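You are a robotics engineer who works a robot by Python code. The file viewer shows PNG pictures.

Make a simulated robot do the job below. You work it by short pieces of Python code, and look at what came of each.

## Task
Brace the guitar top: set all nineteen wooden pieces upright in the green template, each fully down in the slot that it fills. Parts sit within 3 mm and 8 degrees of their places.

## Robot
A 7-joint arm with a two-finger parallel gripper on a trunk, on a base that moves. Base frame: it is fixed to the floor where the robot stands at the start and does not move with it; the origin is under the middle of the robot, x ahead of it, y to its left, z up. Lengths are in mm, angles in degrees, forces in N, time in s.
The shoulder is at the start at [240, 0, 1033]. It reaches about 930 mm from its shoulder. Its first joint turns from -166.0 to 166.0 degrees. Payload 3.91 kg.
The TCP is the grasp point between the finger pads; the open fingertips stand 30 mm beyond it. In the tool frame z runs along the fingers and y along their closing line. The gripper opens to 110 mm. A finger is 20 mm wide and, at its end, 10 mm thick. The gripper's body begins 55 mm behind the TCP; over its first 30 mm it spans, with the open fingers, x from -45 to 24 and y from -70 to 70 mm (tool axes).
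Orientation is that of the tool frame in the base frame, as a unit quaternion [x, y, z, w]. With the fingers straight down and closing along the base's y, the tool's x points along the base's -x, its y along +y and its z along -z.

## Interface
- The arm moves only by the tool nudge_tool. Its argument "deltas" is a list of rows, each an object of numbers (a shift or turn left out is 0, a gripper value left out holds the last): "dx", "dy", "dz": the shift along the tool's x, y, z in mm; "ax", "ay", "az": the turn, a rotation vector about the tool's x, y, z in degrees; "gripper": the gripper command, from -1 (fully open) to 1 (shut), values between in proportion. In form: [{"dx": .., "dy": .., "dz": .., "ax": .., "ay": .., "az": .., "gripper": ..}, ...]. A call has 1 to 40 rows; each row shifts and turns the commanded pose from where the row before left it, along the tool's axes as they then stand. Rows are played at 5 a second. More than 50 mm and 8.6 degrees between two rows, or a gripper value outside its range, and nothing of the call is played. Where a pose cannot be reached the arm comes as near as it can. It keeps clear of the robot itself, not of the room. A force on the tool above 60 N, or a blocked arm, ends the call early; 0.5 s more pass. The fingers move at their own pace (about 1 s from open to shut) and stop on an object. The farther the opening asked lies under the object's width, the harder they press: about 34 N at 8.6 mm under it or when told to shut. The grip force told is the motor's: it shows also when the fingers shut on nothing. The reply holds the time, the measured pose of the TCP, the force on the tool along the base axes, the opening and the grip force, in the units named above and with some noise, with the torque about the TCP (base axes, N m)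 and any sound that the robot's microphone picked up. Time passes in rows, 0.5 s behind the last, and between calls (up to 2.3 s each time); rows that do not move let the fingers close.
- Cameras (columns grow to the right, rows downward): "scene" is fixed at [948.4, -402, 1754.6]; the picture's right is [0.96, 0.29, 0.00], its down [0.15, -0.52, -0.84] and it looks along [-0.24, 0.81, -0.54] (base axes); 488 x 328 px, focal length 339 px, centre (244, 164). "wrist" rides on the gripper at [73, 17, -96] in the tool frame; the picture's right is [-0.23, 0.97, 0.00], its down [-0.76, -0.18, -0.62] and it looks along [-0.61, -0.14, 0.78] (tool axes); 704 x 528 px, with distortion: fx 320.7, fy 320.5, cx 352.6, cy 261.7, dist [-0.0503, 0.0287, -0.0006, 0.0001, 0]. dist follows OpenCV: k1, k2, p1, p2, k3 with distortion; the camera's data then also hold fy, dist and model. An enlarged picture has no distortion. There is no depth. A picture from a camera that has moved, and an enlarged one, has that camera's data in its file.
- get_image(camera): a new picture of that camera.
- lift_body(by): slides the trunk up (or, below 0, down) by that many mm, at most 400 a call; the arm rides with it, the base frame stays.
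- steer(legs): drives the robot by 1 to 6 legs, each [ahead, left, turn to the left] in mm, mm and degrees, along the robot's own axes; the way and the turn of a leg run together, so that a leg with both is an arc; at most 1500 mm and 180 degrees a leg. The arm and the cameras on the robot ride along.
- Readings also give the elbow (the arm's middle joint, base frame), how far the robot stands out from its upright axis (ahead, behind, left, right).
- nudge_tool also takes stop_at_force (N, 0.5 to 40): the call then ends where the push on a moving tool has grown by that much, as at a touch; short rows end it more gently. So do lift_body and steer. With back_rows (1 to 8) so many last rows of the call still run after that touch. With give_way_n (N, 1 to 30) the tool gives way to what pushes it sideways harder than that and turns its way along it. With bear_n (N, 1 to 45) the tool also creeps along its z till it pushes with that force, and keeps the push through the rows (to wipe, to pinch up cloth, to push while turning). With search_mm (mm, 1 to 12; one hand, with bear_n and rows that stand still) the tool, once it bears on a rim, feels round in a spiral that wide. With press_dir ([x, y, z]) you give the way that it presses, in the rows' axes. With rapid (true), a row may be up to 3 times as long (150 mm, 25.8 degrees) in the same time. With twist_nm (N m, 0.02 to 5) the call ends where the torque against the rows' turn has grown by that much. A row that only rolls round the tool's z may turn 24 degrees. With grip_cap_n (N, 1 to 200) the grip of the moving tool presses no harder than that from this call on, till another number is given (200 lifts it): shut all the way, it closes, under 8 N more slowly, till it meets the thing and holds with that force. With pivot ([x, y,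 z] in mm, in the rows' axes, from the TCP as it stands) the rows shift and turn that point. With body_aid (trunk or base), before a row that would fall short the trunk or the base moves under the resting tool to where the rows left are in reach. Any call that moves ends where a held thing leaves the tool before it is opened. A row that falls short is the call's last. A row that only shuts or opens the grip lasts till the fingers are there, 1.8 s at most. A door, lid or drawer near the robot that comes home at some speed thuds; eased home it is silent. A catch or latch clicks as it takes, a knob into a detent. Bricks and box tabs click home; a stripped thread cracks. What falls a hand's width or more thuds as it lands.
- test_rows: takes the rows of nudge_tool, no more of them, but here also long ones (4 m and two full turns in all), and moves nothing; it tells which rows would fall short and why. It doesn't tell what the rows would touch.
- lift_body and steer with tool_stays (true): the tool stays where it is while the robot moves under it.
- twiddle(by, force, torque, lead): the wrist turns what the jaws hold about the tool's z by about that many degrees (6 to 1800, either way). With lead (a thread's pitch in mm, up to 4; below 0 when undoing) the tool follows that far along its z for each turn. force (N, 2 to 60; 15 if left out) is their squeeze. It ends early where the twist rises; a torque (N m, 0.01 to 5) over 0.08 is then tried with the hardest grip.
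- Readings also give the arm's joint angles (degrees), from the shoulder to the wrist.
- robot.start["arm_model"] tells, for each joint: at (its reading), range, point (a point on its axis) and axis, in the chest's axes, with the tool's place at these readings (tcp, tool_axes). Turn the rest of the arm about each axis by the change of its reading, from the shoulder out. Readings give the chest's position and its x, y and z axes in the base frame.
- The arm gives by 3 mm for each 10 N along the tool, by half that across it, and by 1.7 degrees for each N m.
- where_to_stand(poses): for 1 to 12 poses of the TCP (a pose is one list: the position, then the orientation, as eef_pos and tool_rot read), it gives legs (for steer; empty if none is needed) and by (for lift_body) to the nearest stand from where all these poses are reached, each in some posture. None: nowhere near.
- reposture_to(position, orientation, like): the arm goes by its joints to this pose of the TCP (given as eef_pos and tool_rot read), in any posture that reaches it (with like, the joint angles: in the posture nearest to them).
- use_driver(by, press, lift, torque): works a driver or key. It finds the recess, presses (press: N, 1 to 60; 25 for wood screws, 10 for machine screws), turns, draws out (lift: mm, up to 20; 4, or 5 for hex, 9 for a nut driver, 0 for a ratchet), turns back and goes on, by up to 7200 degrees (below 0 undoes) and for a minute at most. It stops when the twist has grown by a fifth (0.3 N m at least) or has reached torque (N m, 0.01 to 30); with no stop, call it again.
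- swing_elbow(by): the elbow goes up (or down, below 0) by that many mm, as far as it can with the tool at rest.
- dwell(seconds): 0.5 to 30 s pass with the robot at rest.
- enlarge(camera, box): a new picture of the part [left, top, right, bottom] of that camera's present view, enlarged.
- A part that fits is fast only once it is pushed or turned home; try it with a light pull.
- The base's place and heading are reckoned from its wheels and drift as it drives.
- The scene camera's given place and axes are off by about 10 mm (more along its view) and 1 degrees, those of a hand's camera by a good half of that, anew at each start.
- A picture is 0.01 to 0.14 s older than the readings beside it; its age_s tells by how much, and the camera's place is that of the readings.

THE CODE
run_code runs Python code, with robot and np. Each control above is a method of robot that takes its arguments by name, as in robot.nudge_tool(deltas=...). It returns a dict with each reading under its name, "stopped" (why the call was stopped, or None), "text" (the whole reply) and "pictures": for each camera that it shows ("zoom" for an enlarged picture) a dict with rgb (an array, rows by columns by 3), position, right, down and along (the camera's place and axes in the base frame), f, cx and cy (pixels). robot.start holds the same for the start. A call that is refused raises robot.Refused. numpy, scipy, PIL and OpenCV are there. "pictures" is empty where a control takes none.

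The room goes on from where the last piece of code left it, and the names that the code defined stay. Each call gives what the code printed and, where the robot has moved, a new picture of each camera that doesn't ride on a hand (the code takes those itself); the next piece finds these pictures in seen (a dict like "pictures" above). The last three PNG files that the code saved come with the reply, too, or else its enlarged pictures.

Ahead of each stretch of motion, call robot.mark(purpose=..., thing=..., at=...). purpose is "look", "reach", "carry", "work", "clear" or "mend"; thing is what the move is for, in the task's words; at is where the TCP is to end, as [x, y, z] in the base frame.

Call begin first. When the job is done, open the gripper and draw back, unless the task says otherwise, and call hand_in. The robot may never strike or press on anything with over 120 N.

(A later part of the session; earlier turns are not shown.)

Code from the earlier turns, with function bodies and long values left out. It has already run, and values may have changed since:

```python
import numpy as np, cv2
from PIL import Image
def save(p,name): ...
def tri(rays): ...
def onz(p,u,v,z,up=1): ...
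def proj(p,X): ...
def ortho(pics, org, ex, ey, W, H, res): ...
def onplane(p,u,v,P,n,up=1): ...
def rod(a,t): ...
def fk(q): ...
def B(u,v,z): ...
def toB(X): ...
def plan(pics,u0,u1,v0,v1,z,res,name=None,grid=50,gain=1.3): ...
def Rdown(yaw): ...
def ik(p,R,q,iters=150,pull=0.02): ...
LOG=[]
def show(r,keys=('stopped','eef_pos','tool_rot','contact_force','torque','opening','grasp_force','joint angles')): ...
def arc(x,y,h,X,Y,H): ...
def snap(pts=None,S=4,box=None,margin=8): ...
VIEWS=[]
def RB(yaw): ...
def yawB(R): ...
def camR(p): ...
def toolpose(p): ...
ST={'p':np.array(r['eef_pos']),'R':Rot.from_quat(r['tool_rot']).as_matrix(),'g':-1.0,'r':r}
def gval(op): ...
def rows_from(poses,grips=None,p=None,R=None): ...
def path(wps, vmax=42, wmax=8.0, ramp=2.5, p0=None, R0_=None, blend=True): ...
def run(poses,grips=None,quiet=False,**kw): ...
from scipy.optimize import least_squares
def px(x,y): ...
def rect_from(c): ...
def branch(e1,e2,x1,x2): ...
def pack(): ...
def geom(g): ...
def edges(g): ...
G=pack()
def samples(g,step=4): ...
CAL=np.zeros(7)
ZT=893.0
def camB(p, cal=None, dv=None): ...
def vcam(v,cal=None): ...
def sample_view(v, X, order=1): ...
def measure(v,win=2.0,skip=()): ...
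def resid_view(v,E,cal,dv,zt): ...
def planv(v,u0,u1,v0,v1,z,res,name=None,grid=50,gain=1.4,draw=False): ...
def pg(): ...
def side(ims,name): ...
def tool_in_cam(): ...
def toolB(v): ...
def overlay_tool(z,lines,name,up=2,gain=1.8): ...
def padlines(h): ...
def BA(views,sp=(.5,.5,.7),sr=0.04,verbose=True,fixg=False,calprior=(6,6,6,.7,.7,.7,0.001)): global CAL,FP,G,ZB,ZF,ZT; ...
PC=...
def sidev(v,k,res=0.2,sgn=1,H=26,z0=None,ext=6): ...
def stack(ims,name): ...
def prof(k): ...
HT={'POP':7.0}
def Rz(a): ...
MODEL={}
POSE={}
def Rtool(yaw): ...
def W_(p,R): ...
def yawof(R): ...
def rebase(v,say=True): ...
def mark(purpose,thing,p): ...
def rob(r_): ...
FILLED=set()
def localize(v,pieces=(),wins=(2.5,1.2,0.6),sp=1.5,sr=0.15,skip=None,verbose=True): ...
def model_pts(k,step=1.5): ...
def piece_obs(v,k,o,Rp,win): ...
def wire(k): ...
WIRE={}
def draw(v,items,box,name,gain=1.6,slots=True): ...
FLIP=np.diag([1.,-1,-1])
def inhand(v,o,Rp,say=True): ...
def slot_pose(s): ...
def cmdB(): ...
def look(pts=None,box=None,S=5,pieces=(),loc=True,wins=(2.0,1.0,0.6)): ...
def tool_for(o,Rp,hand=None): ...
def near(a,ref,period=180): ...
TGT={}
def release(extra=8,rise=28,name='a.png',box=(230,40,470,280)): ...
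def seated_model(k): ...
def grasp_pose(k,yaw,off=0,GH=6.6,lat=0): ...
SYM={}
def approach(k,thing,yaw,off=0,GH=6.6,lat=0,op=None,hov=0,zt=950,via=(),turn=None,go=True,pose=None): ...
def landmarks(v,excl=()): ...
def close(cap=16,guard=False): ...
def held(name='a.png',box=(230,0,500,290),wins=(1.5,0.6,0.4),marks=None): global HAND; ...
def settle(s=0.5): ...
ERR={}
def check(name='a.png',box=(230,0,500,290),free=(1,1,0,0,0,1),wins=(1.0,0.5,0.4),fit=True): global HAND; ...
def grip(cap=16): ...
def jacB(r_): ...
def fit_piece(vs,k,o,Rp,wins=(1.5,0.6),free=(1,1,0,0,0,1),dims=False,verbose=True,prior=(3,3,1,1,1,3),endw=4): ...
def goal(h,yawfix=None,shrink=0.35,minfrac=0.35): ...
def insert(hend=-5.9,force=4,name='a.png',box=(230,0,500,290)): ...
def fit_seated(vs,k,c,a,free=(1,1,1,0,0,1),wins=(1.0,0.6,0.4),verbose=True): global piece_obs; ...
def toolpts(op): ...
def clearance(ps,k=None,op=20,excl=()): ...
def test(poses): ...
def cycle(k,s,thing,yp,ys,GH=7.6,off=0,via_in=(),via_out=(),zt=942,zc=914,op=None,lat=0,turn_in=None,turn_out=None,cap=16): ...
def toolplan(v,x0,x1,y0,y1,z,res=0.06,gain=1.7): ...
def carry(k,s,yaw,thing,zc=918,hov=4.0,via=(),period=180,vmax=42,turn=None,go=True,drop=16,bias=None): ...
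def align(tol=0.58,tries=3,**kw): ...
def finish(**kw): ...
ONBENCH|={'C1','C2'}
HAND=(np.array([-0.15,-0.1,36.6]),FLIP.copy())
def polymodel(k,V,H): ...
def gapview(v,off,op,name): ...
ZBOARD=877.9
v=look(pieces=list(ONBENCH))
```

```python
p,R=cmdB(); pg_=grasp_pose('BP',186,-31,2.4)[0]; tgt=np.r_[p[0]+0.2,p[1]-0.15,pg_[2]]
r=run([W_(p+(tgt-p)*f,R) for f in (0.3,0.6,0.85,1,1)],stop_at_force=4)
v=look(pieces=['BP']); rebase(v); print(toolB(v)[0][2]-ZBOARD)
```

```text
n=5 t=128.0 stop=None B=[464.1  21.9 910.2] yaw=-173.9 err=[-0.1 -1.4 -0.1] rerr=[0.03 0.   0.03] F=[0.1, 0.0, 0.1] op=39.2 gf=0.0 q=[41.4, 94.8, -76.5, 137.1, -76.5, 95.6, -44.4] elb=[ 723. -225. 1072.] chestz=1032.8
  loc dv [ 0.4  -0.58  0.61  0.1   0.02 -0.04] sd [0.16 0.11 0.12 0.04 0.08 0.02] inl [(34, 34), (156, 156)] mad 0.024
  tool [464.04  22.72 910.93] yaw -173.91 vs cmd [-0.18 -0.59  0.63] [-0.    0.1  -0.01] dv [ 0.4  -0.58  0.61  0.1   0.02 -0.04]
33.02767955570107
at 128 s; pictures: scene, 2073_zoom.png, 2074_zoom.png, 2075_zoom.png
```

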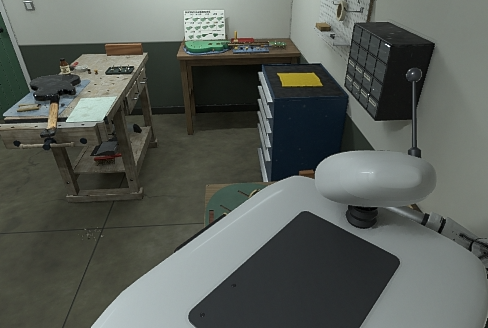

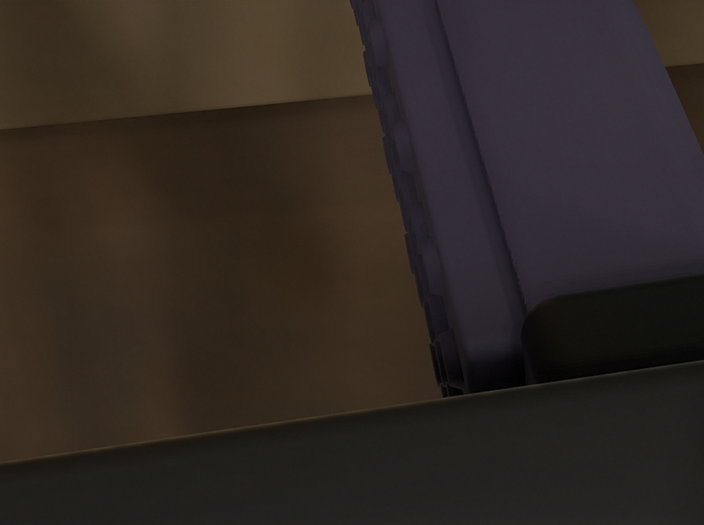

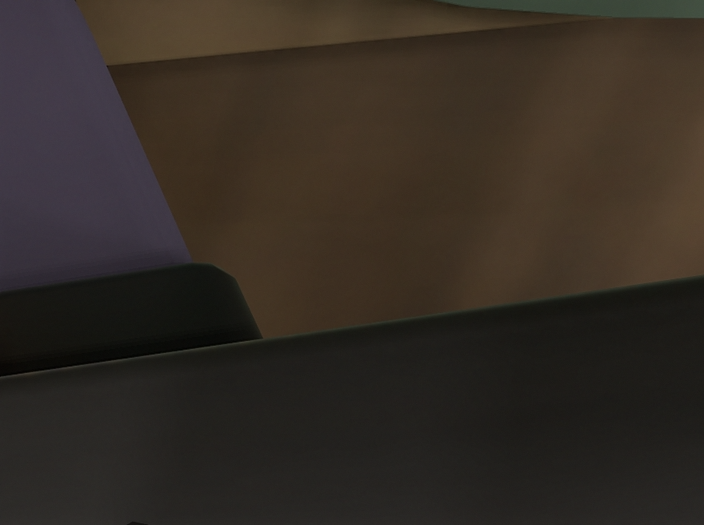

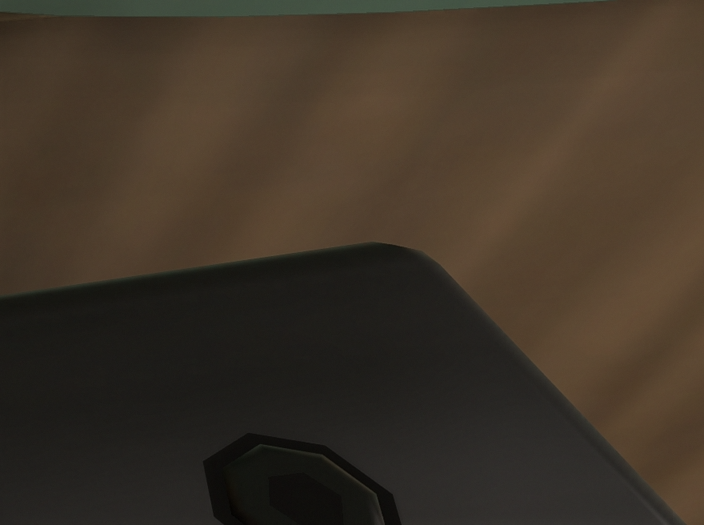

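```python
p,R=cmdB()
r=run([W_(p+[0,0,-0.6],R),W_(p+[0,0,-0.6],R)],grips=[None,1.0],grip_cap_n=16)
v=held('a.png',box=(190,0,500,290),marks=[])
```

```text
n=2 t=129.1 stop=None B=[464.4  22.5 909.4] yaw=-173.9 err=[ 0.3 -0.2 -0.9] rerr=[ 0.07 -0.09  0.04] F=[-0.4, 0.2, -0.2] op=34.2 gf=16.3 q=[41.4, 94.8, -76.7, 137.1, -76.6, 95.5, -44.4] elb=[ 723. -227. 1074.] chestz=1032.8
  loc dv [ 0.06  1.03 -0.91  0.01 -0.    0.02] sd [0.22 0.2  0.44 0.11 0.13 0.05] inl [(34, 36)] mad 0.009
  tool [464.1   22.93 909.62] yaw -173.93 vs cmd [ 0.06  0.21 -0.71] [ 0.   -0.24 -0.02] dv [ 0.06  1.03 -0.91  0.01 -0.    0.02]
  by survey: x in hand 30.54, was off sideways 0.16
  BP o [433.79  19.52 877.9 ] yaw -173.99 inl [(54, 56, -0.05), (36, 37, -0.02), (25, 25, -0.0), (25, 25, -0.18)] 
  in hand [30.45  0.01 31.75] [-0.35 -0.07  0.06]
at 129 s; pictures: scene, a.png
```

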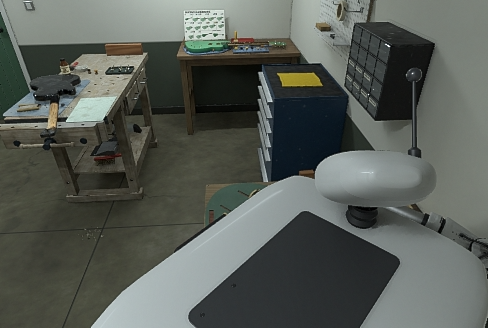

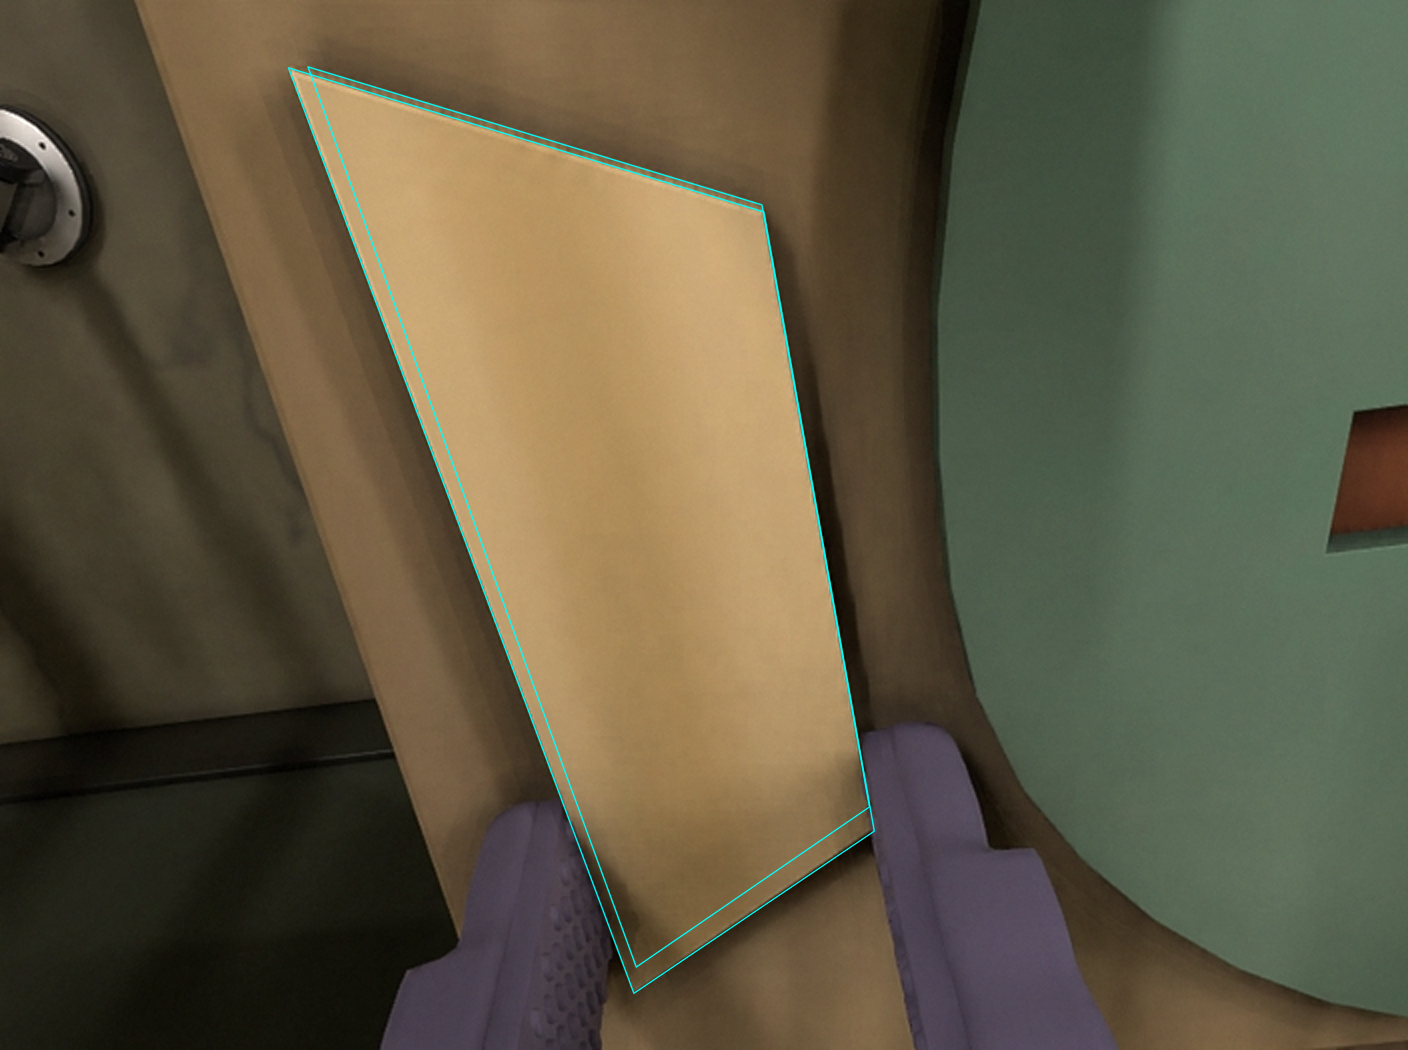

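```python
v=VIEWS[-1]; pt,Rt=toolB(v)
o,Rp=fit_piece(v,'BP',pt+Rt@HAND[0],Rt@HAND[1],wins=(0.5,0.4),free=(1,1,1,0,0,1),endw=1); HAND=inhand(v,o,Rp)
BPV=G[-8:].reshape(4,2); cBP=BPV.mean(0); d=(BPV[0]-BPV[3]); aBP=np.degrees(np.arctan2(d[1],d[0])); print(cBP,aBP)
r=carry('BP',(cBP,aBP),90,'bridge plate',zc=914,period=360,via=[(400,115)],vmax=36); TGT['s']='bridge'
v=check(free=(1,1,1,0,1,1),box=(190,0,500,290))
```

```text
BP o [433.81  19.49 877.6 ] yaw -174.00 inl [(53, 55, 0.0), (36, 40, 0.01), (25, 25, -0.0), (25, 25, -0.01)] 
  in hand [30.44 -0.02 32.05] [-0.35 -0.07  0.07]
[207.03484102 200.70557987] 90.22497106732006
  clearance {'TB': 15.3, 'NB': 153.6, 'wall': 321.8, 'cab': 324.7}
n=22 t=133.6 stop=None B=[206.7 169.6 921.2] yaw=90.6 err=[-0.7 -0.6 -0.3] rerr=[0.13 0.15 0.36] F=[0.5, 0.7, 1.0] op=34.1 gf=16.2 q=[-10.1, 106.5, -88.4, 106.6, -73.8, 86.4, 70.7] elb=[ 539.   19. 1138.] chestz=1033.2
  loc dv [-0.62 -0.87  0.28 -0.05  0.01 -0.04] sd [0.04 0.03 0.03 0.01 0.01 0.01] inl [(290, 290)] mad 0.015
  BP o [207.19 201.28 889.53] yaw 90.47 inl [(53, 58, 0.0), (36, 39, 0.02), (25, 25, -0.0), (23, 25, 0.0)] 
  in hand [30.47 -0.02 32.02] [-0.35 -0.03  0.02]
  tool [207.71 170.69 921.44] yaw 90.48 vs cmd [ 0.3   0.46 -0.1 ] [0.15 0.06 0.19] dv [-0.62 -0.87  0.28 -0.05  0.01 -0.04]
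  off along, across, up [ 0.57 -0.16  4.01] rot [ 0.06 -0.18  0.24] across at ends [ 0.05 -0.37] WORST 0.64
at 134 s; pictures: scene, a.png
```

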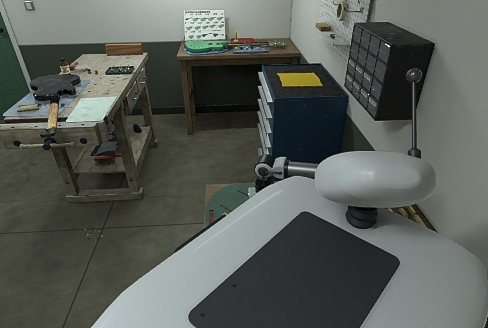

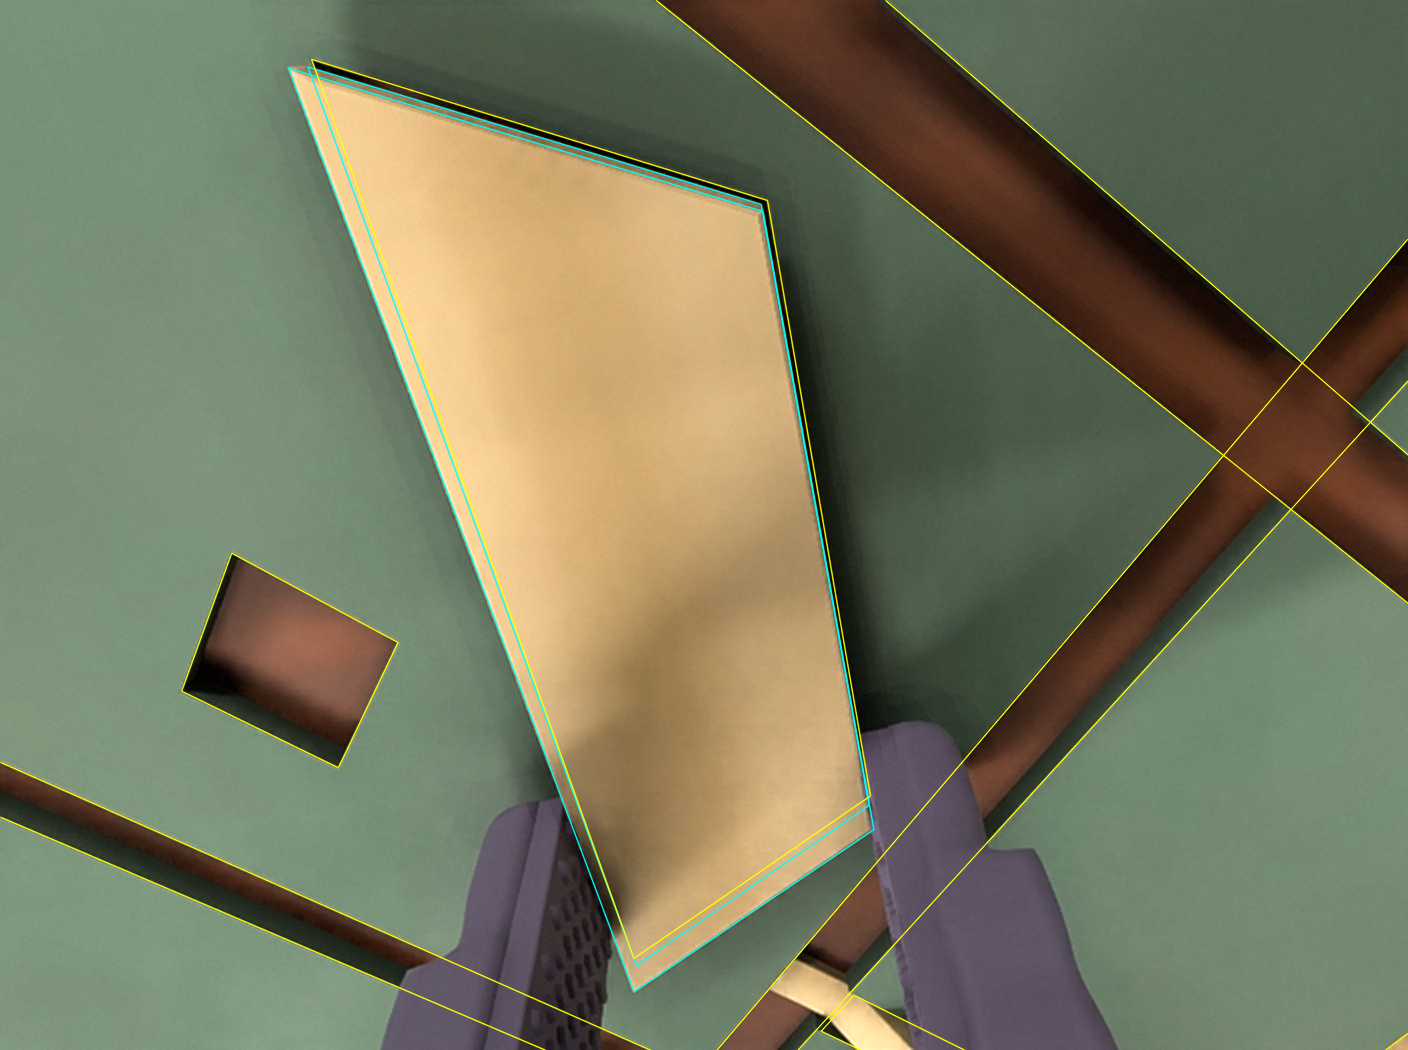

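```python
g=W_(*goal(1.2,yawfix=False,shrink=0.2)); run([W_(*goal(2.4,yawfix=False,shrink=0.2)),g,g,g]); v=check(fit=False,name=None)
if ERR['worst']<0.55:
    r=run([W_(*goal(h,yawfix=False)) for h in (0.3,-0.5,-1.0,-1.0)],stop_at_force=4); keep=(ST['p'].copy(),ST['R'].copy())
    v=check(free=(1,1,1,0,1,1),box=(190,0,500,290))
```

```text
n=4 t=134.5 stop=None B=[207.8 168.4 917.8] yaw=90.6 err=[ 0.2 -2.  -0.8] rerr=[0.02 0.04 0.16] F=[0.2, 0.8, 0.3] op=34.1 gf=16.6 q=[-10.1, 106.3, -88.6, 106.9, -74.0, 86.2, 70.9] elb=[ 539.   22. 1137.] chestz=1033.2
  loc dv [ 0.12  0.25  0.98  0.05  0.04 -0.01] sd [0.04 0.03 0.03 0.01 0.01 0.01] inl [(277, 279)] mad 0.014
  tool [207.53 169.57 918.85] yaw 90.49 vs cmd [-0.07 -0.75  0.22] [-0.01 -0.01  0.01] dv [ 0.12  0.25  0.98  0.05  0.04 -0.01]
  off along, across, up [-0.56  0.02  1.41] rot [ 0.06 -0.17  0.25] across at ends [ 0.24 -0.2 ] WORST 0.64
at 135 s; pictures: scene, 2178_zoom.png, 2179_zoom.png, 2180_zoom.png
```

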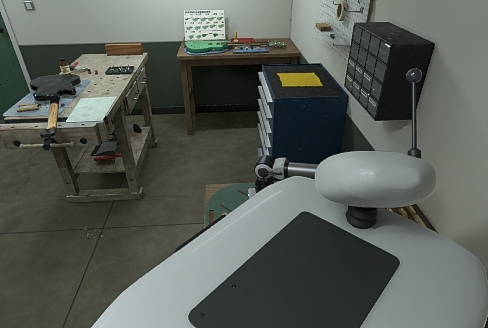

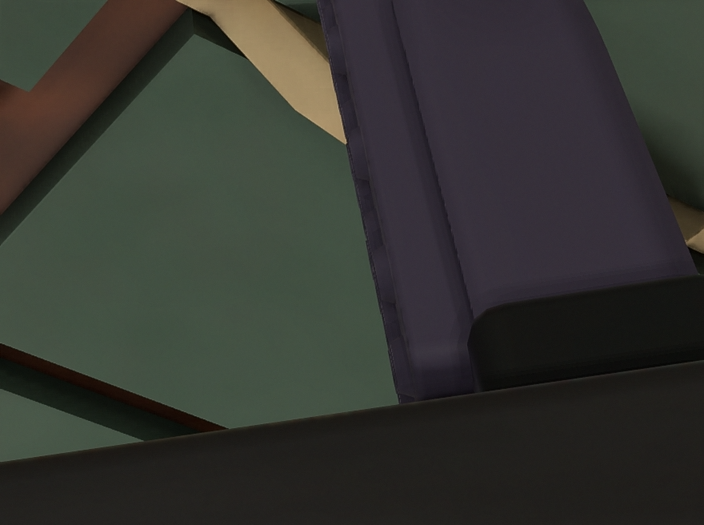

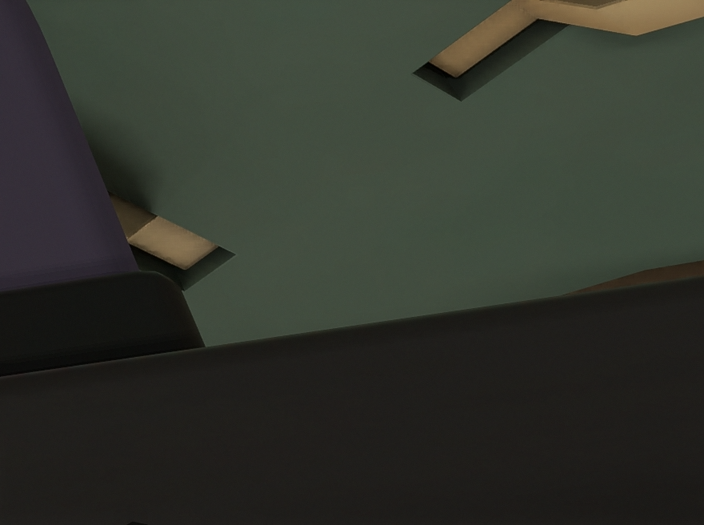

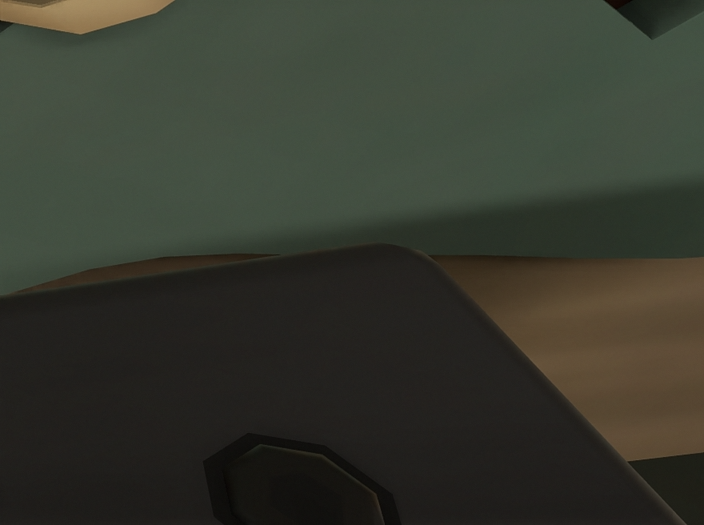

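```python
r=run([W_(*goal(h,yawfix=False,shrink=0.3)) for h in (1.0,0.3,-0.4,-1.0,-1.0)],stop_at_force=4); keep=(ST['p'].copy(),ST['R'].copy())
v=check(free=(1,1,1,0,1,1),box=(190,0,500,290))
```

```text
n=5 t=135.7 stop=None B=[207.5 169.5 916.6] yaw=90.6 err=[-0.1 -0.3  0.2] rerr=[0.03 0.05 0.16] F=[-0.9, 0.8, 1.7] op=34.1 gf=16.1 q=[-10.2, 106.2, -88.8, 107.0, -74.2, 86.1, 71.0] elb=[ 541.   20. 1134.] chestz=1033.3
  loc dv [ 0.39 -0.53 -0.37  0.02 -0.02  0.04] sd [0.05 0.03 0.04 0.01 0.01 0.01] inl [(267, 268)] mad 0.015
  BP o [207.02 200.19 884.76] yaw 90.47 inl [(53, 58, 0.0), (36, 39, 0.01), (25, 25, -0.0), (24, 25, 0.0)] 
  in hand [30.46 -0.03 32.02] [-0.35 -0.03  0.02]
  tool [207.51 169.61 916.66] yaw 90.49 vs cmd [-0.03 -0.23  0.23] [ 0.02 -0.04 -0.01] dv [ 0.39 -0.53 -0.37  0.02 -0.02  0.04]
  off along, across, up [-0.52  0.02 -0.76] rot [ 0.02 -0.19  0.25] across at ends [ 0.24 -0.19] WORST 0.59
at 136 s; pictures: scene, a.png
```

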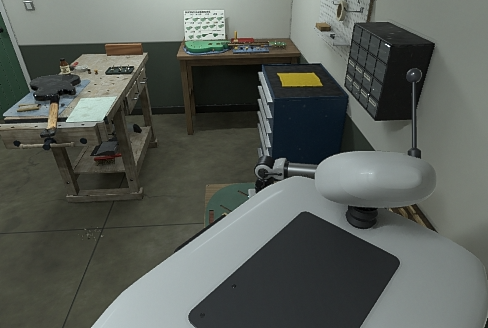

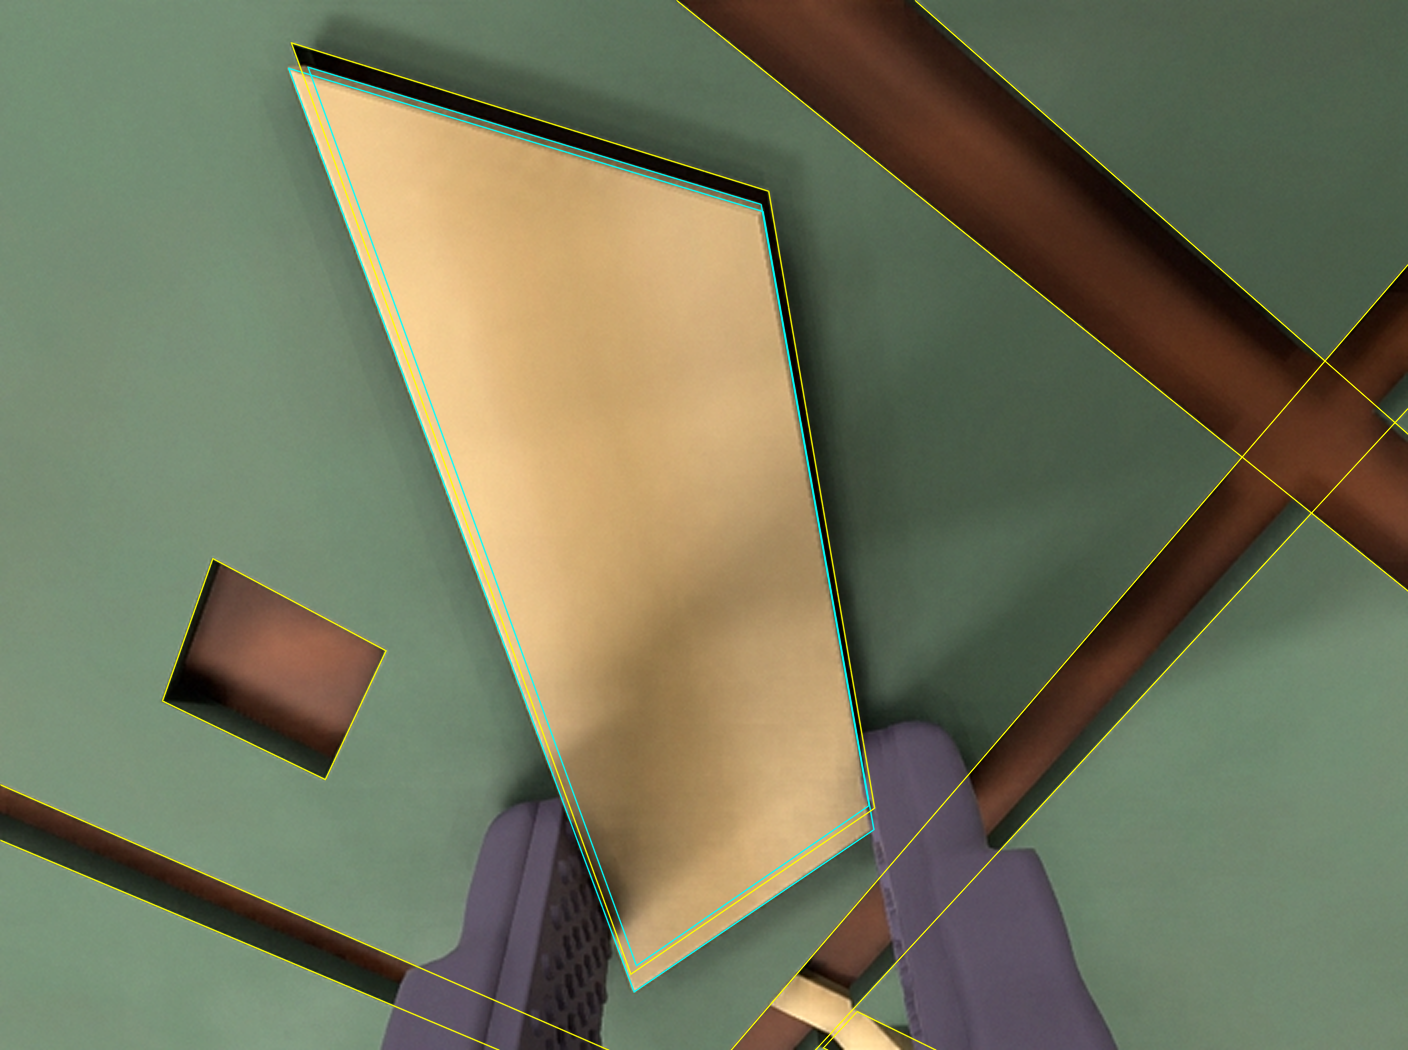

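```python
ST['p'],ST['R']=keep
v=release(extra=6,name='c.png',box=(200,0,530,320))
fit_seated(v,'BP',cBP,aBP,free=(1,1,1,1,1,1))
```

```text
n=5 t=138.0 stop=None B=[206.8 170.1 943.8] yaw=90.0 err=[-0.7  0.3 -0.6] rerr=[ 0.18 -0.33 -0.51] F=[0.0, -0.1, -0.8] op=40.8 gf=0.0 q=[-10.1, 108.2, -86.5, 105.6, -71.7, 88.2, 70.6] elb=[ 538.   20. 1152.] chestz=1033.2
  loc dv [ 0.2  -0.59 -0.05 -0.08 -0.09 -0.05] sd [0.03 0.03 0.03 0.01 0.01 0.01] inl [(334, 336)] mad 0.014
  tool [207.89 170.26 943.85] yaw 90.15 vs cmd [ 0.35  0.43 -0.58] [ 0.07 -0.28 -0.34] dv [ 0.2  -0.59 -0.05 -0.08 -0.09 -0.05]
  BP o [207.11 200.26 880.57] yaw 89.84 inl [(65, 65, 0.0), (41, 41, 0.0), (0, 0, None), (25, 25, -0.0)] 
  seated BP : along, across, above floor [-0.45 -0.07 -0.61] rot [ 0.    0.   -0.39]
  BP o [207.08 200.18 880.49] yaw 89.81 inl [(65, 65, 0.0), (41, 41, 0.0), (0, 0, None), (25, 25, -0.0)] 
  seated BP : along, across, above floor [-0.53 -0.05 -0.68] rot [ 0.26 -0.13 -0.41]
at 138 s; pictures: scene, c.png
```

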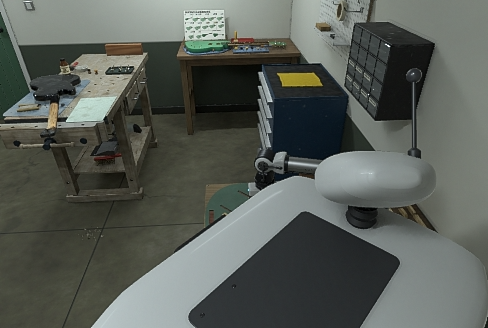

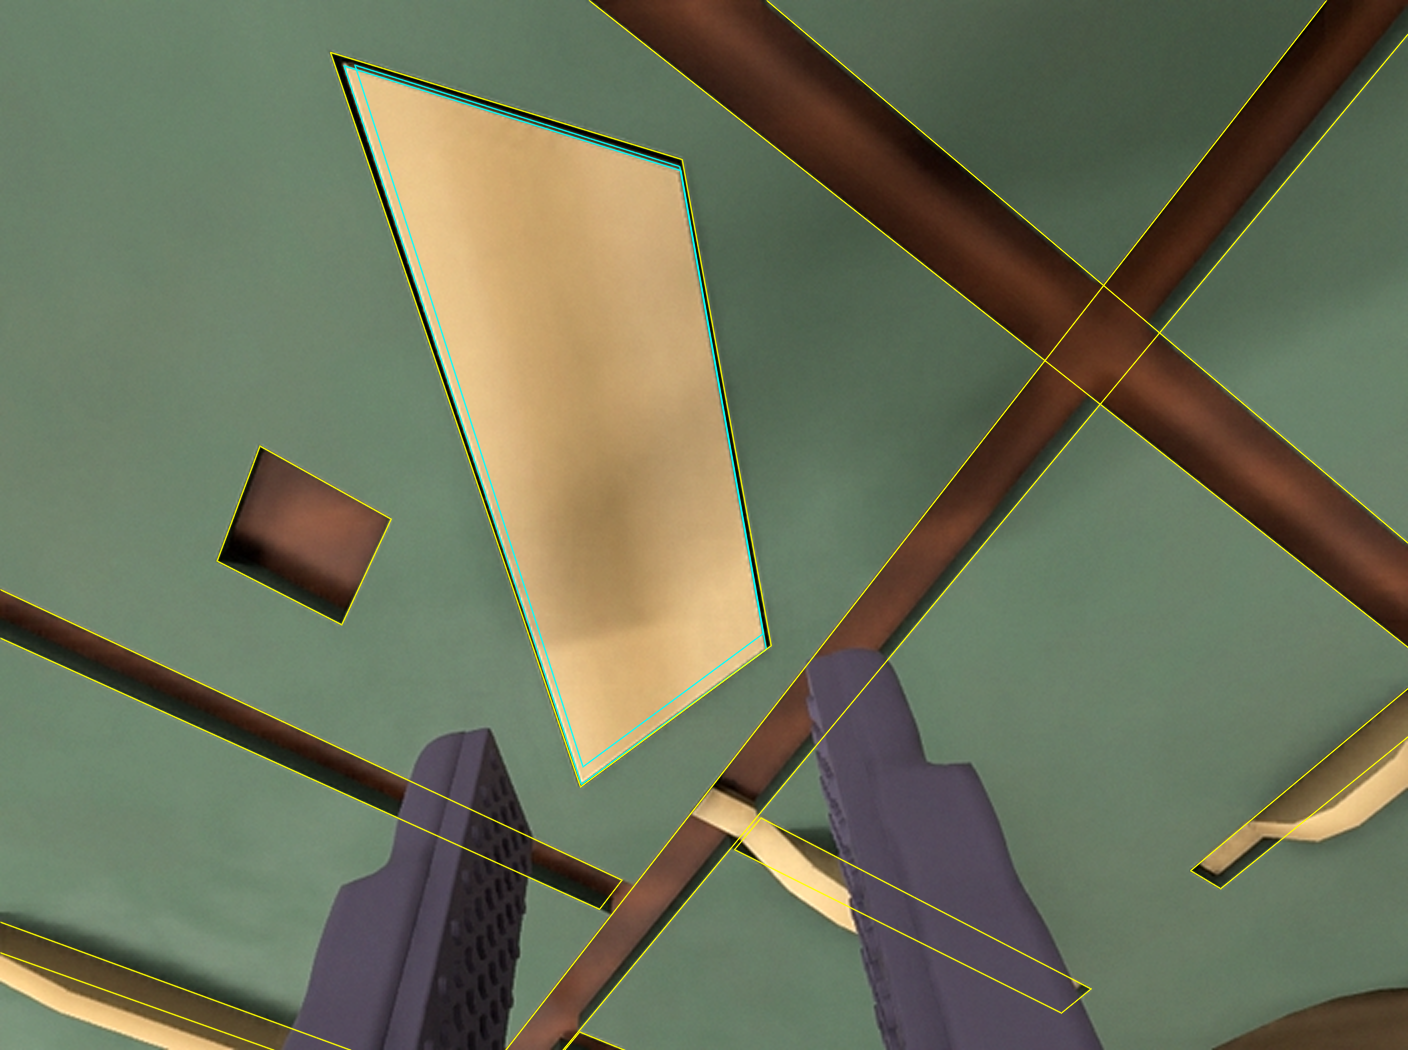

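```python
n0=len(VIEWS)
cycle('F3','fNs','short finger brace',79,135,GH=6.2,op=19,zt=945,via_out=[(500,275)])
save(VIEWS[n0]['base'],'a.png')
```

```text
clearance {'TB': 107.5, 'NB': 68.5, 'wall': 34.0, 'cab': 68.2}
n=17 t=141.9 stop=None B=[744.5 266.4 894.8] yaw=78.8 err=[-1.9 -1.5 -1.6] rerr=[-0.19  0.31  0.23] F=[-0.2, -1.1, 0.2] op=18.7 gf=0.1 q=[17.2, 97.7, -92.3, 55.7, -82.1, 92.7, 4.4] elb=[ 668.  -85. 1076.] chestz=1031.4
n=1 t=143.8 stop=None B=[744.5 266.3 894.8] yaw=78.8 err=[-1.8 -1.6 -1.6] rerr=[-0.26  0.22  0.23] F=[-0.7, 0.2, -0.4] op=6.1 gf=17.1 q=[17.3, 97.7, -92.3, 55.8, -82.1, 92.7, 4.4] elb=[ 668.  -85. 1076.] chestz=1031.4
  loc dv [-0.75 -1.14 -1.85  0.11  0.74  0.04] sd [0.09 0.11 0.07 0.03 0.04 0.02] inl [(0, 0), (143, 223), (54, 75), (280, 327), (22, 85), (91, 110)] mad 0.17
  tool [744.44 267.62 893.  ] yaw 78.86 vs cmd [-1.89 -0.27 -3.45] [0.01 1.04 0.29] dv [-0.75 -1.14 -1.85  0.11  0.74  0.04]
  by survey: x in hand 0.63, was off sideways 1.81
  F3 o [744.22 268.41 860.25] yaw 79.02 inl [(19, 23, -0.05), (17, 19, -0.03), (10, 10, 0.01), (0, 0, None)] 
  in hand [ 0.84  0.21 32.75] [-1.02  0.19 -0.16]
  clearance {'TB': 182.7, 'NB': 51.1, 'wall': 33.2, 'cab': 68.4}
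n=20 t=147.9 stop=None B=[316.3 278.9 919.7] yaw=134.7 err=[-1.3  0.7 -2.6] rerr=[ 0.24 -0.55 -0.36] F=[-0.4, 0.0, 5.8] op=6.1 gf=17.9 q=[-6.7, 101.3, -88.5, 86.2, -78.1, 92.8, 3.2] elb=[ 560.   16. 1105.] chestz=1031.5
  loc dv [ 0.45 -5.22  0.42 -0.07  0.03 -0.12] sd [0.39 0.4  0.49 0.08 0.09 0.09] inl [(54, 55)] mad 0.005
  F3 o [316.67 275.46 888.04] yaw 135.08 inl [(18, 22, -0.01), (17, 18, -0.03), (10, 10, 0.01), (0, 0, None)] 
  in hand [ 0.94  0.24 32.75] [-1.02  0.19 -0.43]
  tool [317.27 275.19 920.8 ] yaw 134.65 vs cmd [-0.39 -3.06 -1.48] [-0.14 -0.39 -0.42] dv [ 0.45 -5.22  0.42 -0.07  0.03 -0.12]
  off along, across, up [-1.99  2.3   2.52] rot [-0.18  0.37 -0.16] across at ends [2.22 2.38] WORST 2.38
  loc dv [0.35 0.06 0.12 0.06 0.05 0.05] sd [0.05 0.02 0.04 0.01 0.01 0.01] inl [(270, 272)] mad 0.008
  F3 o [316.84 280.84 887.75] yaw 135.32 inl [(17, 22, -0.02), (17, 17, -0.03), (10, 10, 0.02), (0, 0, None)] 
  in hand [ 0.74  0.21 32.75] [-1.02  0.19 -0.49]
  tool [317.27 280.87 920.51] yaw 134.83 vs cmd [-0.19  3.    0.83] [-0.22 -0.11  0.18] dv [0.35 0.06 0.12 0.06 0.05 0.05]
  off along, across, up [ 1.68 -1.65  2.23] rot [-0.1   0.6   0.08] across at ends [-1.6  -1.69] WORST 1.69
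  loc dv [ 0.36 -0.71  0.07 -0.03  0.01  0.03] sd [0.05 0.02 0.04 0.01 0.01 0.01] inl [(265, 269)] mad 0.009
  F3 o [316.7  280.63 887.42] yaw 135.00 inl [(20, 23, -0.01), (17, 17, -0.03), (10, 10, 0.02), (0, 0, None)] 
  in hand [ 0.69  0.25 32.75] [-1.02  0.19 -0.31]
  tool [317.07 280.47 920.18] yaw 134.69 vs cmd [-0.23  1.6   0.5 ] [ 0.34  0.   -0.14] dv [ 0.36 -0.71  0.07 -0.03  0.01  0.03]
  off along, across, up [ 1.63 -1.4   1.9 ] rot [-0.33  0.36 -0.23] across at ends [-1.51 -1.28] WORST 1.65
  loc dv [-2.67  4.22  5.61 -0.3   0.39  0.87] sd [0.19 0.4  0.51 0.12 0.11 0.1 ] inl [(20, 47)] mad 0.299
  F3 o [316.12 282.42 890.59] yaw 136.47 inl [(16, 22, -0.15), (16, 18, -0.12), (10, 10, 0.0), (0, 0, None)] 
  in hand [-0.33  0.16 32.76] [-1.02  0.19 -0.81]
  tool [315.92 283.32 923.33] yaw 135.66 vs cmd [-1.29  4.64  3.65] [-0.49  0.19  0.97] dv [-2.67  4.22  5.61 -0.3   0.39  0.87]
  off along, across, up [ 3.3  -2.26  5.06] rot [0.15 0.57 1.23] across at ends [-1.64 -2.88] WORST 3.38
NOT ALIGNED
at 151 s; pictures: scene, a.png
```

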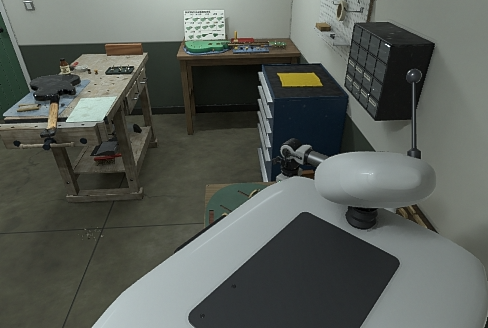

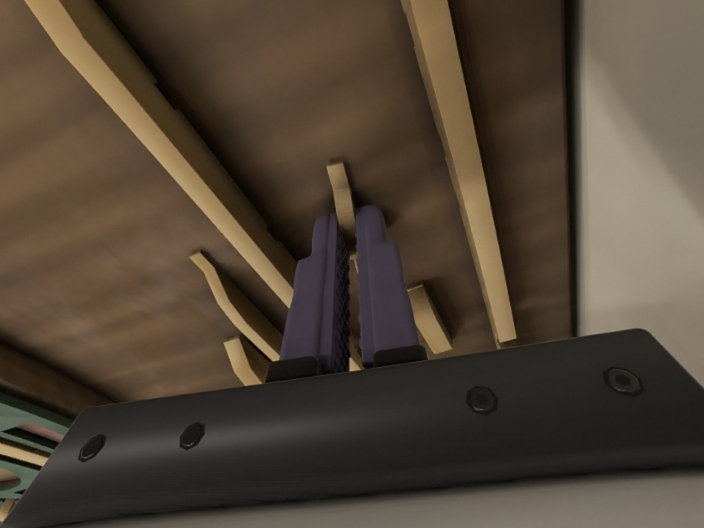

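```python
print([(r_['contact_force'],r_['opening'],toB(r_['eef_pos']).round(1)) for r_ in LOG[-4:]])
def multi_localize(v,pieces=(),starts=()):
    best=None
    for d0 in starts:
        v['dv']=np.array(d0,float); localize(v,pieces,wins=(2.0,1.0,0.6),verbose=False)
        rr=resid_view(v,edges(G),CAL,v['dv'],ZT); sc=int((np.abs(rr)<0.08).sum())
        if best is None or sc>best[0]: best=(sc,v['dv'].copy())
    v['dv']=best[1]; localize(v,pieces,wins=(0.6,))
v=look(loc=False); multi_localize(v,starts=[np.zeros(6),v['dv']]); print(toolB(v)[0],yawof(toolB(v)[1]))
for i in (-5,-4,-3,-2):
    multi_localize(VIEWS[i],starts=[np.zeros(6),VIEWS[i]['dv']]); print(toolB(VIEWS[i])[0].round(2))
pt,Rt=toolB(v)
draw(v,[],(270,100,450,290),'a.png')
side([toolplan(VIEWS[i],-12,40,-8,8,33.4) for i in (n0,-5,-4,-3,-1)],'b.png')
```

```text
[([-0.4, 0.0, 5.8], 6.1, array([316.3, 278.9, 919.7])), ([0.8, -4.6, 7.9], 6.1, array([316.4, 279.3, 919.8])), ([-1.1, -1.3, 9.4], 6.1, array([316.2, 278.8, 919.5])), ([-1.8, 0.2, 4.6], 6.1, array([317.2, 278.3, 917. ]))]
  loc dv [-0.43 -0.11 -0.79  0.09  0.06  0.06] sd [0.05 0.02 0.04 0.01 0.01 0.01] inl [(258, 261)] mad 0.007
[317.75084785 278.99317436 916.72883854] 134.84087293788411
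  loc dv [ 0.12 -0.1   0.08  0.01 -0.1  -0.03] sd [0.05 0.02 0.04 0.01 0.01 0.01] inl [(269, 270)] mad 0.009
[317.25 280.5  920.46]
  loc dv [0.35 0.06 0.12 0.06 0.05 0.05] sd [0.05 0.02 0.04 0.01 0.01 0.01] inl [(270, 272)] mad 0.008
[317.27 280.87 920.51]
  loc dv [ 0.36 -0.71  0.07 -0.03  0.01  0.03] sd [0.05 0.02 0.04 0.01 0.01 0.01] inl [(265, 269)] mad 0.009
[317.07 280.47 920.18]
  loc dv [-0.42 -0.11 -0.79  0.09  0.06  0.06] sd [0.05 0.02 0.04 0.01 0.01 0.01] inl [(260, 261)] mad 0.008
[317.75 278.99 916.73]
at 151 s; pictures: a.png, b.png
```

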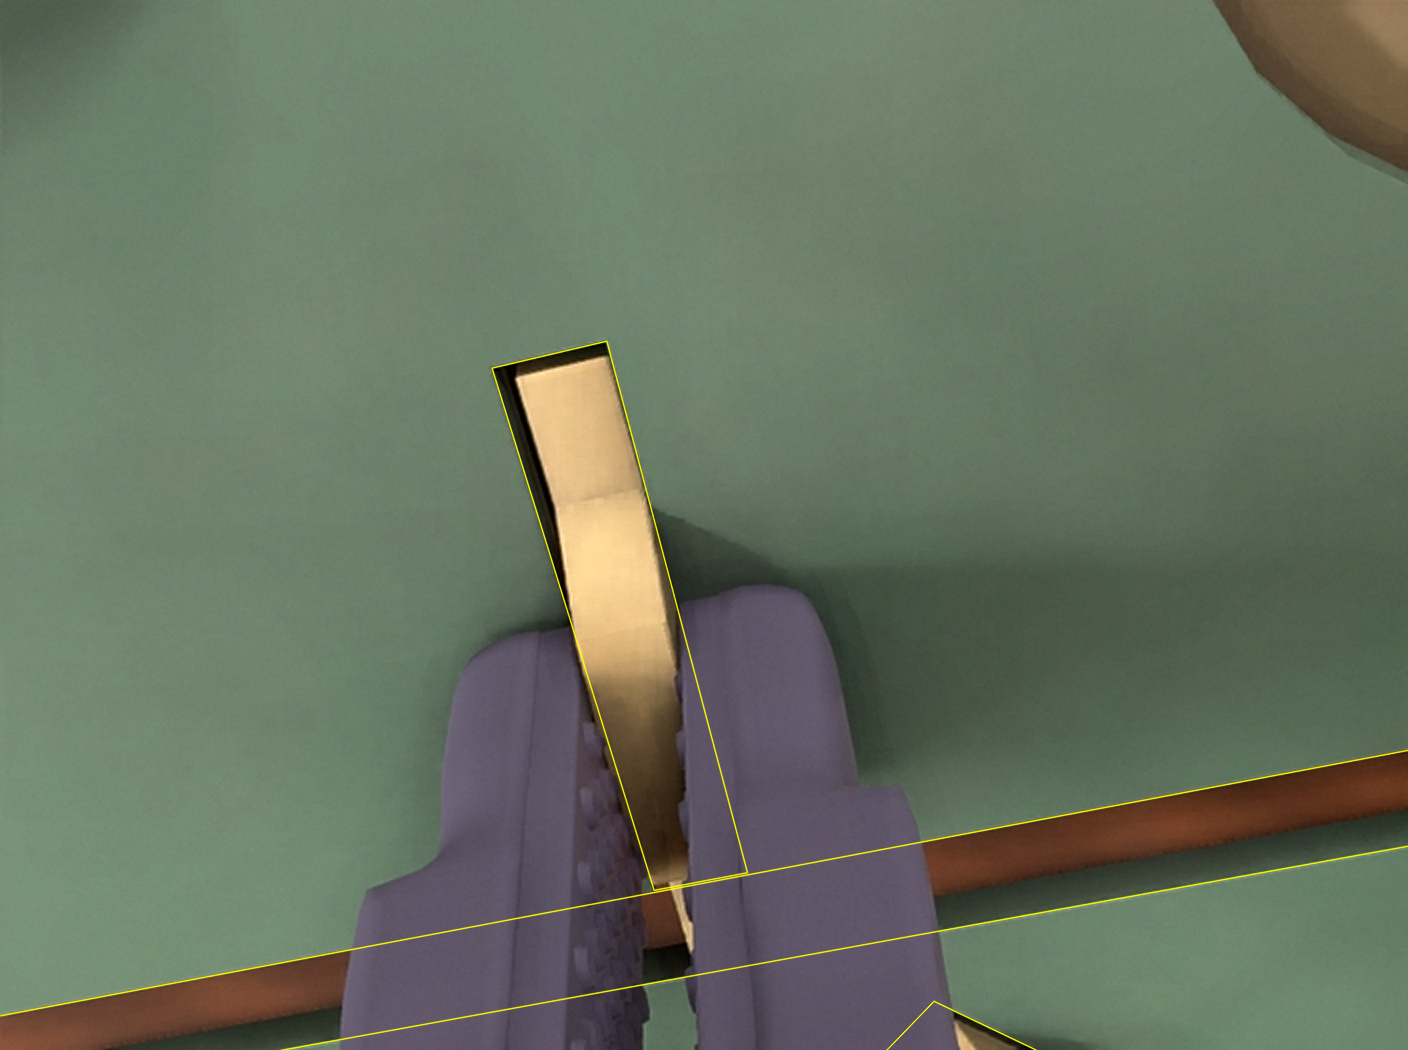

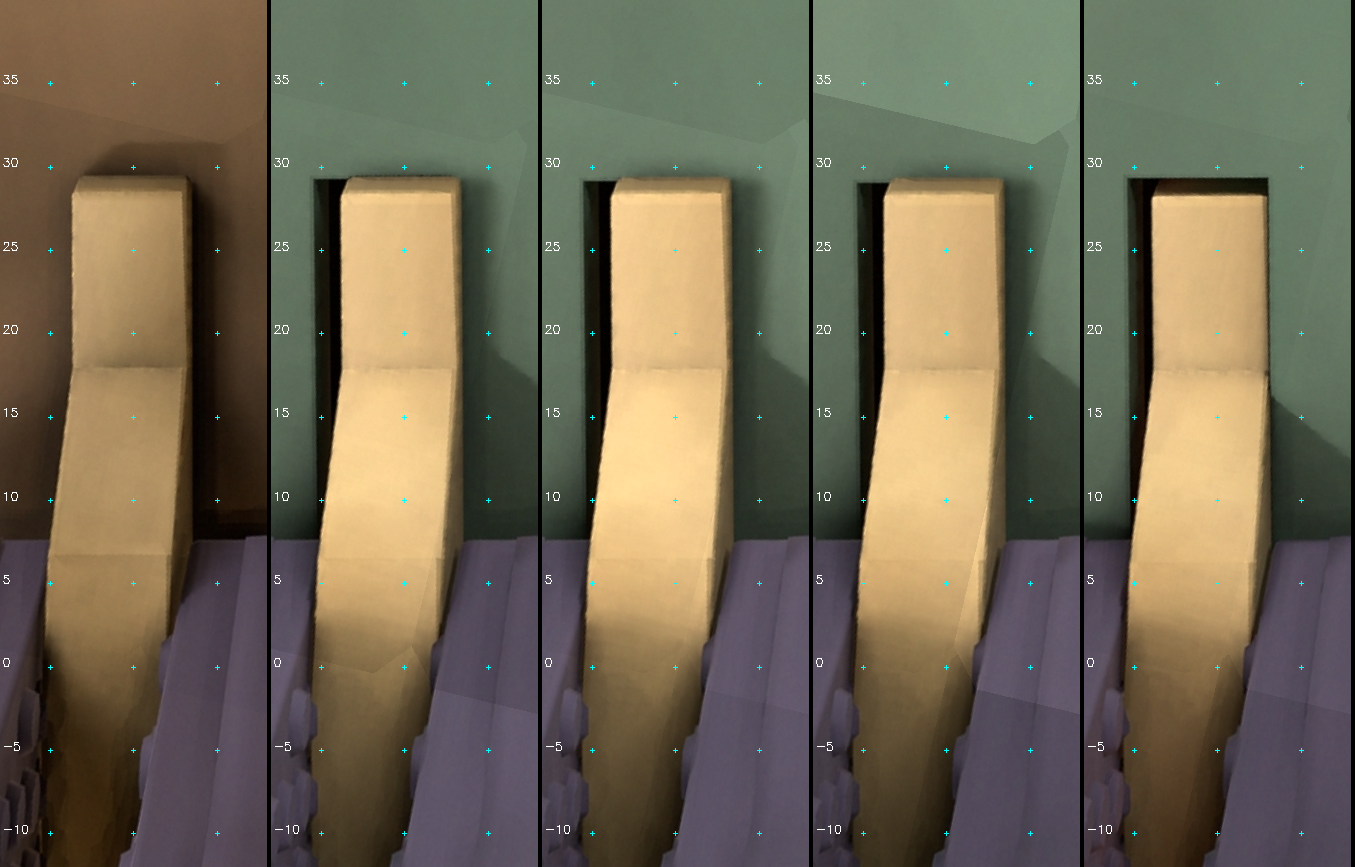

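```python
p,R=toolB(v); ST['p'],ST['R']=W_(p+[0,0,-2.2],R)
def localize(v,pieces=(),wins=(2.5,1.2,0.6),sp=1.0,sr=0.07,skip=None,verbose=True,lw=1.0):
    v.setdefault('dv',np.zeros(6)); E=edges(G); skip=FILLED if skip is None else skip
    for win in wins:
        measure(v,win,skip=skip); OB=[]
        for k in pieces:
            ob,m,C=piece_obs(v,k,*POSE[k],min(win,2.5)); _,R=vcam(v)
            if len(ob): OB.append((k,ob[:,0].astype(int),ob[:,1:]@R,m))
        def res(dv):
            out=[resid_view(v,E,CAL,dv,ZT)]; C,R=camB(v['base'],CAL,dv)
            for k,i,dc,(P,N,T,K) in OB:
                oo,RR=POSE[k]; d=dc@R.T@RR; c=RR.T@(C-oo); up=np.cross(N[i],T[i]); t=((P[i]-c)*up).sum(1)/(d*up).sum(1)
                out.append(((c+d*t[:,None]-P[i])*N[i]).sum(1))
            return out
        w=np.concatenate([np.full(len(v['obs']),1/0.12)]+[np.full(len(x[1]),1/0.4) for x in OB])
        w2=np.concatenate([np.ones(len(v['obs']))]+[np.where(x[3][3][x[1]]>=2,0.45,min(1,np.sqrt(3/len(x[1]))))*lw for x in OB])
        pr=np.r_[[sp]*3,[sr]*3]
        s=least_squares(lambda x:np.r_[rob(np.concatenate(res(x))/0.6)*w2*2,x/pr],v['dv'])
        s=least_squares(lambda x:np.r_[rob(np.concatenate(res(x))*w)*w2,x/pr],s.x); v['dv']=s.x
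    rr=res(v['dv']); sd=np.sqrt(np.diag(np.linalg.inv(s.jac.T@s.jac))); v['sd']=sd; v['cost']=s.cost
    v['score']=int((np.abs(rr[0])<0.1).sum())+0.2*sum(int((np.abs(x)<0.4).sum()) for x in rr[1:])
    v['txt']='  loc dv %s sd %s inl %s mad %.3f'%(v['dv'].round(2),sd.round(2),[(int((np.abs(x)<0.25).sum()),len(x)) for x in rr],np.median(np.abs(np.concatenate(rr+[[0]]))))
    if verbose: print(v['txt'])
def look(pts=None,box=None,S=5,pieces=(),loc=True,wins=(2.0,1.0,0.6)):
    v=snap(box=[0,0,704,385] if box is None else box,S=S); v['r']=ST['r']
    pt,Rt=cmdB(); c,Rc=tool_in_cam(); C0,R0c=camB(v['base'])
    d1=np.r_[pt+(R0c@Rc.T)@c-C0,0,0,0]; d2=np.r_[toB(ST['r']['eef_pos'])+(R0c@Rc.T)@c-C0,0,0,0]; v['dv']=d1
    if loc:
        best=None
        for d0 in ((d1+d2)/3,d1,d2):
            v['dv']=d0.copy(); localize(v,pieces,wins=wins,verbose=False)
            if best is None or v['score']>best['score']: best={k:v[k] for k in('dv','sd','score','txt','obs')}
            if v['score']>150 and (np.abs(resid_view(v,edges(G),CAL,v['dv'],ZT))<0.1).sum()>0.9*max(len(v['obs']),100): break
        v.update(best); print(v['txt'])
    VIEWS.append(v); return v
v=release(name='c.png',box=(230,0,530,340))
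```

```text
n=5 t=152.8 stop=None B=[318.8 278.7 942. ] yaw=134.8 err=[ 1.1 -0.3 -0.5] rerr=[ 0.11 -0.02 -0.02] F=[-0.2, -1.0, -0.1] op=14.8 gf=0.2 q=[-6.6, 103.1, -87.0, 85.4, -76.5, 94.6, 2.7] elb=[ 559.   11. 1118.] chestz=1031.6
  loc dv [-0.41 -1.39  0.95  0.05 -0.05  0.03] sd [0.04 0.02 0.03 0.01 0.01 0.01] inl [(315, 322)] mad 0.008
  tool [319.1  279.44 943.26] yaw 134.85 vs cmd [1.35 0.45 0.73] [-0.    0.04  0.01] dv [-0.41 -1.39  0.95  0.05 -0.05  0.03]
  F3 o [317.39 278.77 881.8 ] yaw 135.04 inl [(37, 37, -0.03), (10, 16, -0.22), (0, 0, None), (10, 10, 0.04)] 
  seated F3 : along, across, above floor [-0.17 -0.56  0.63] rot [ 0.   0.  -0.2]
at 153 s; pictures: scene, c.png
```

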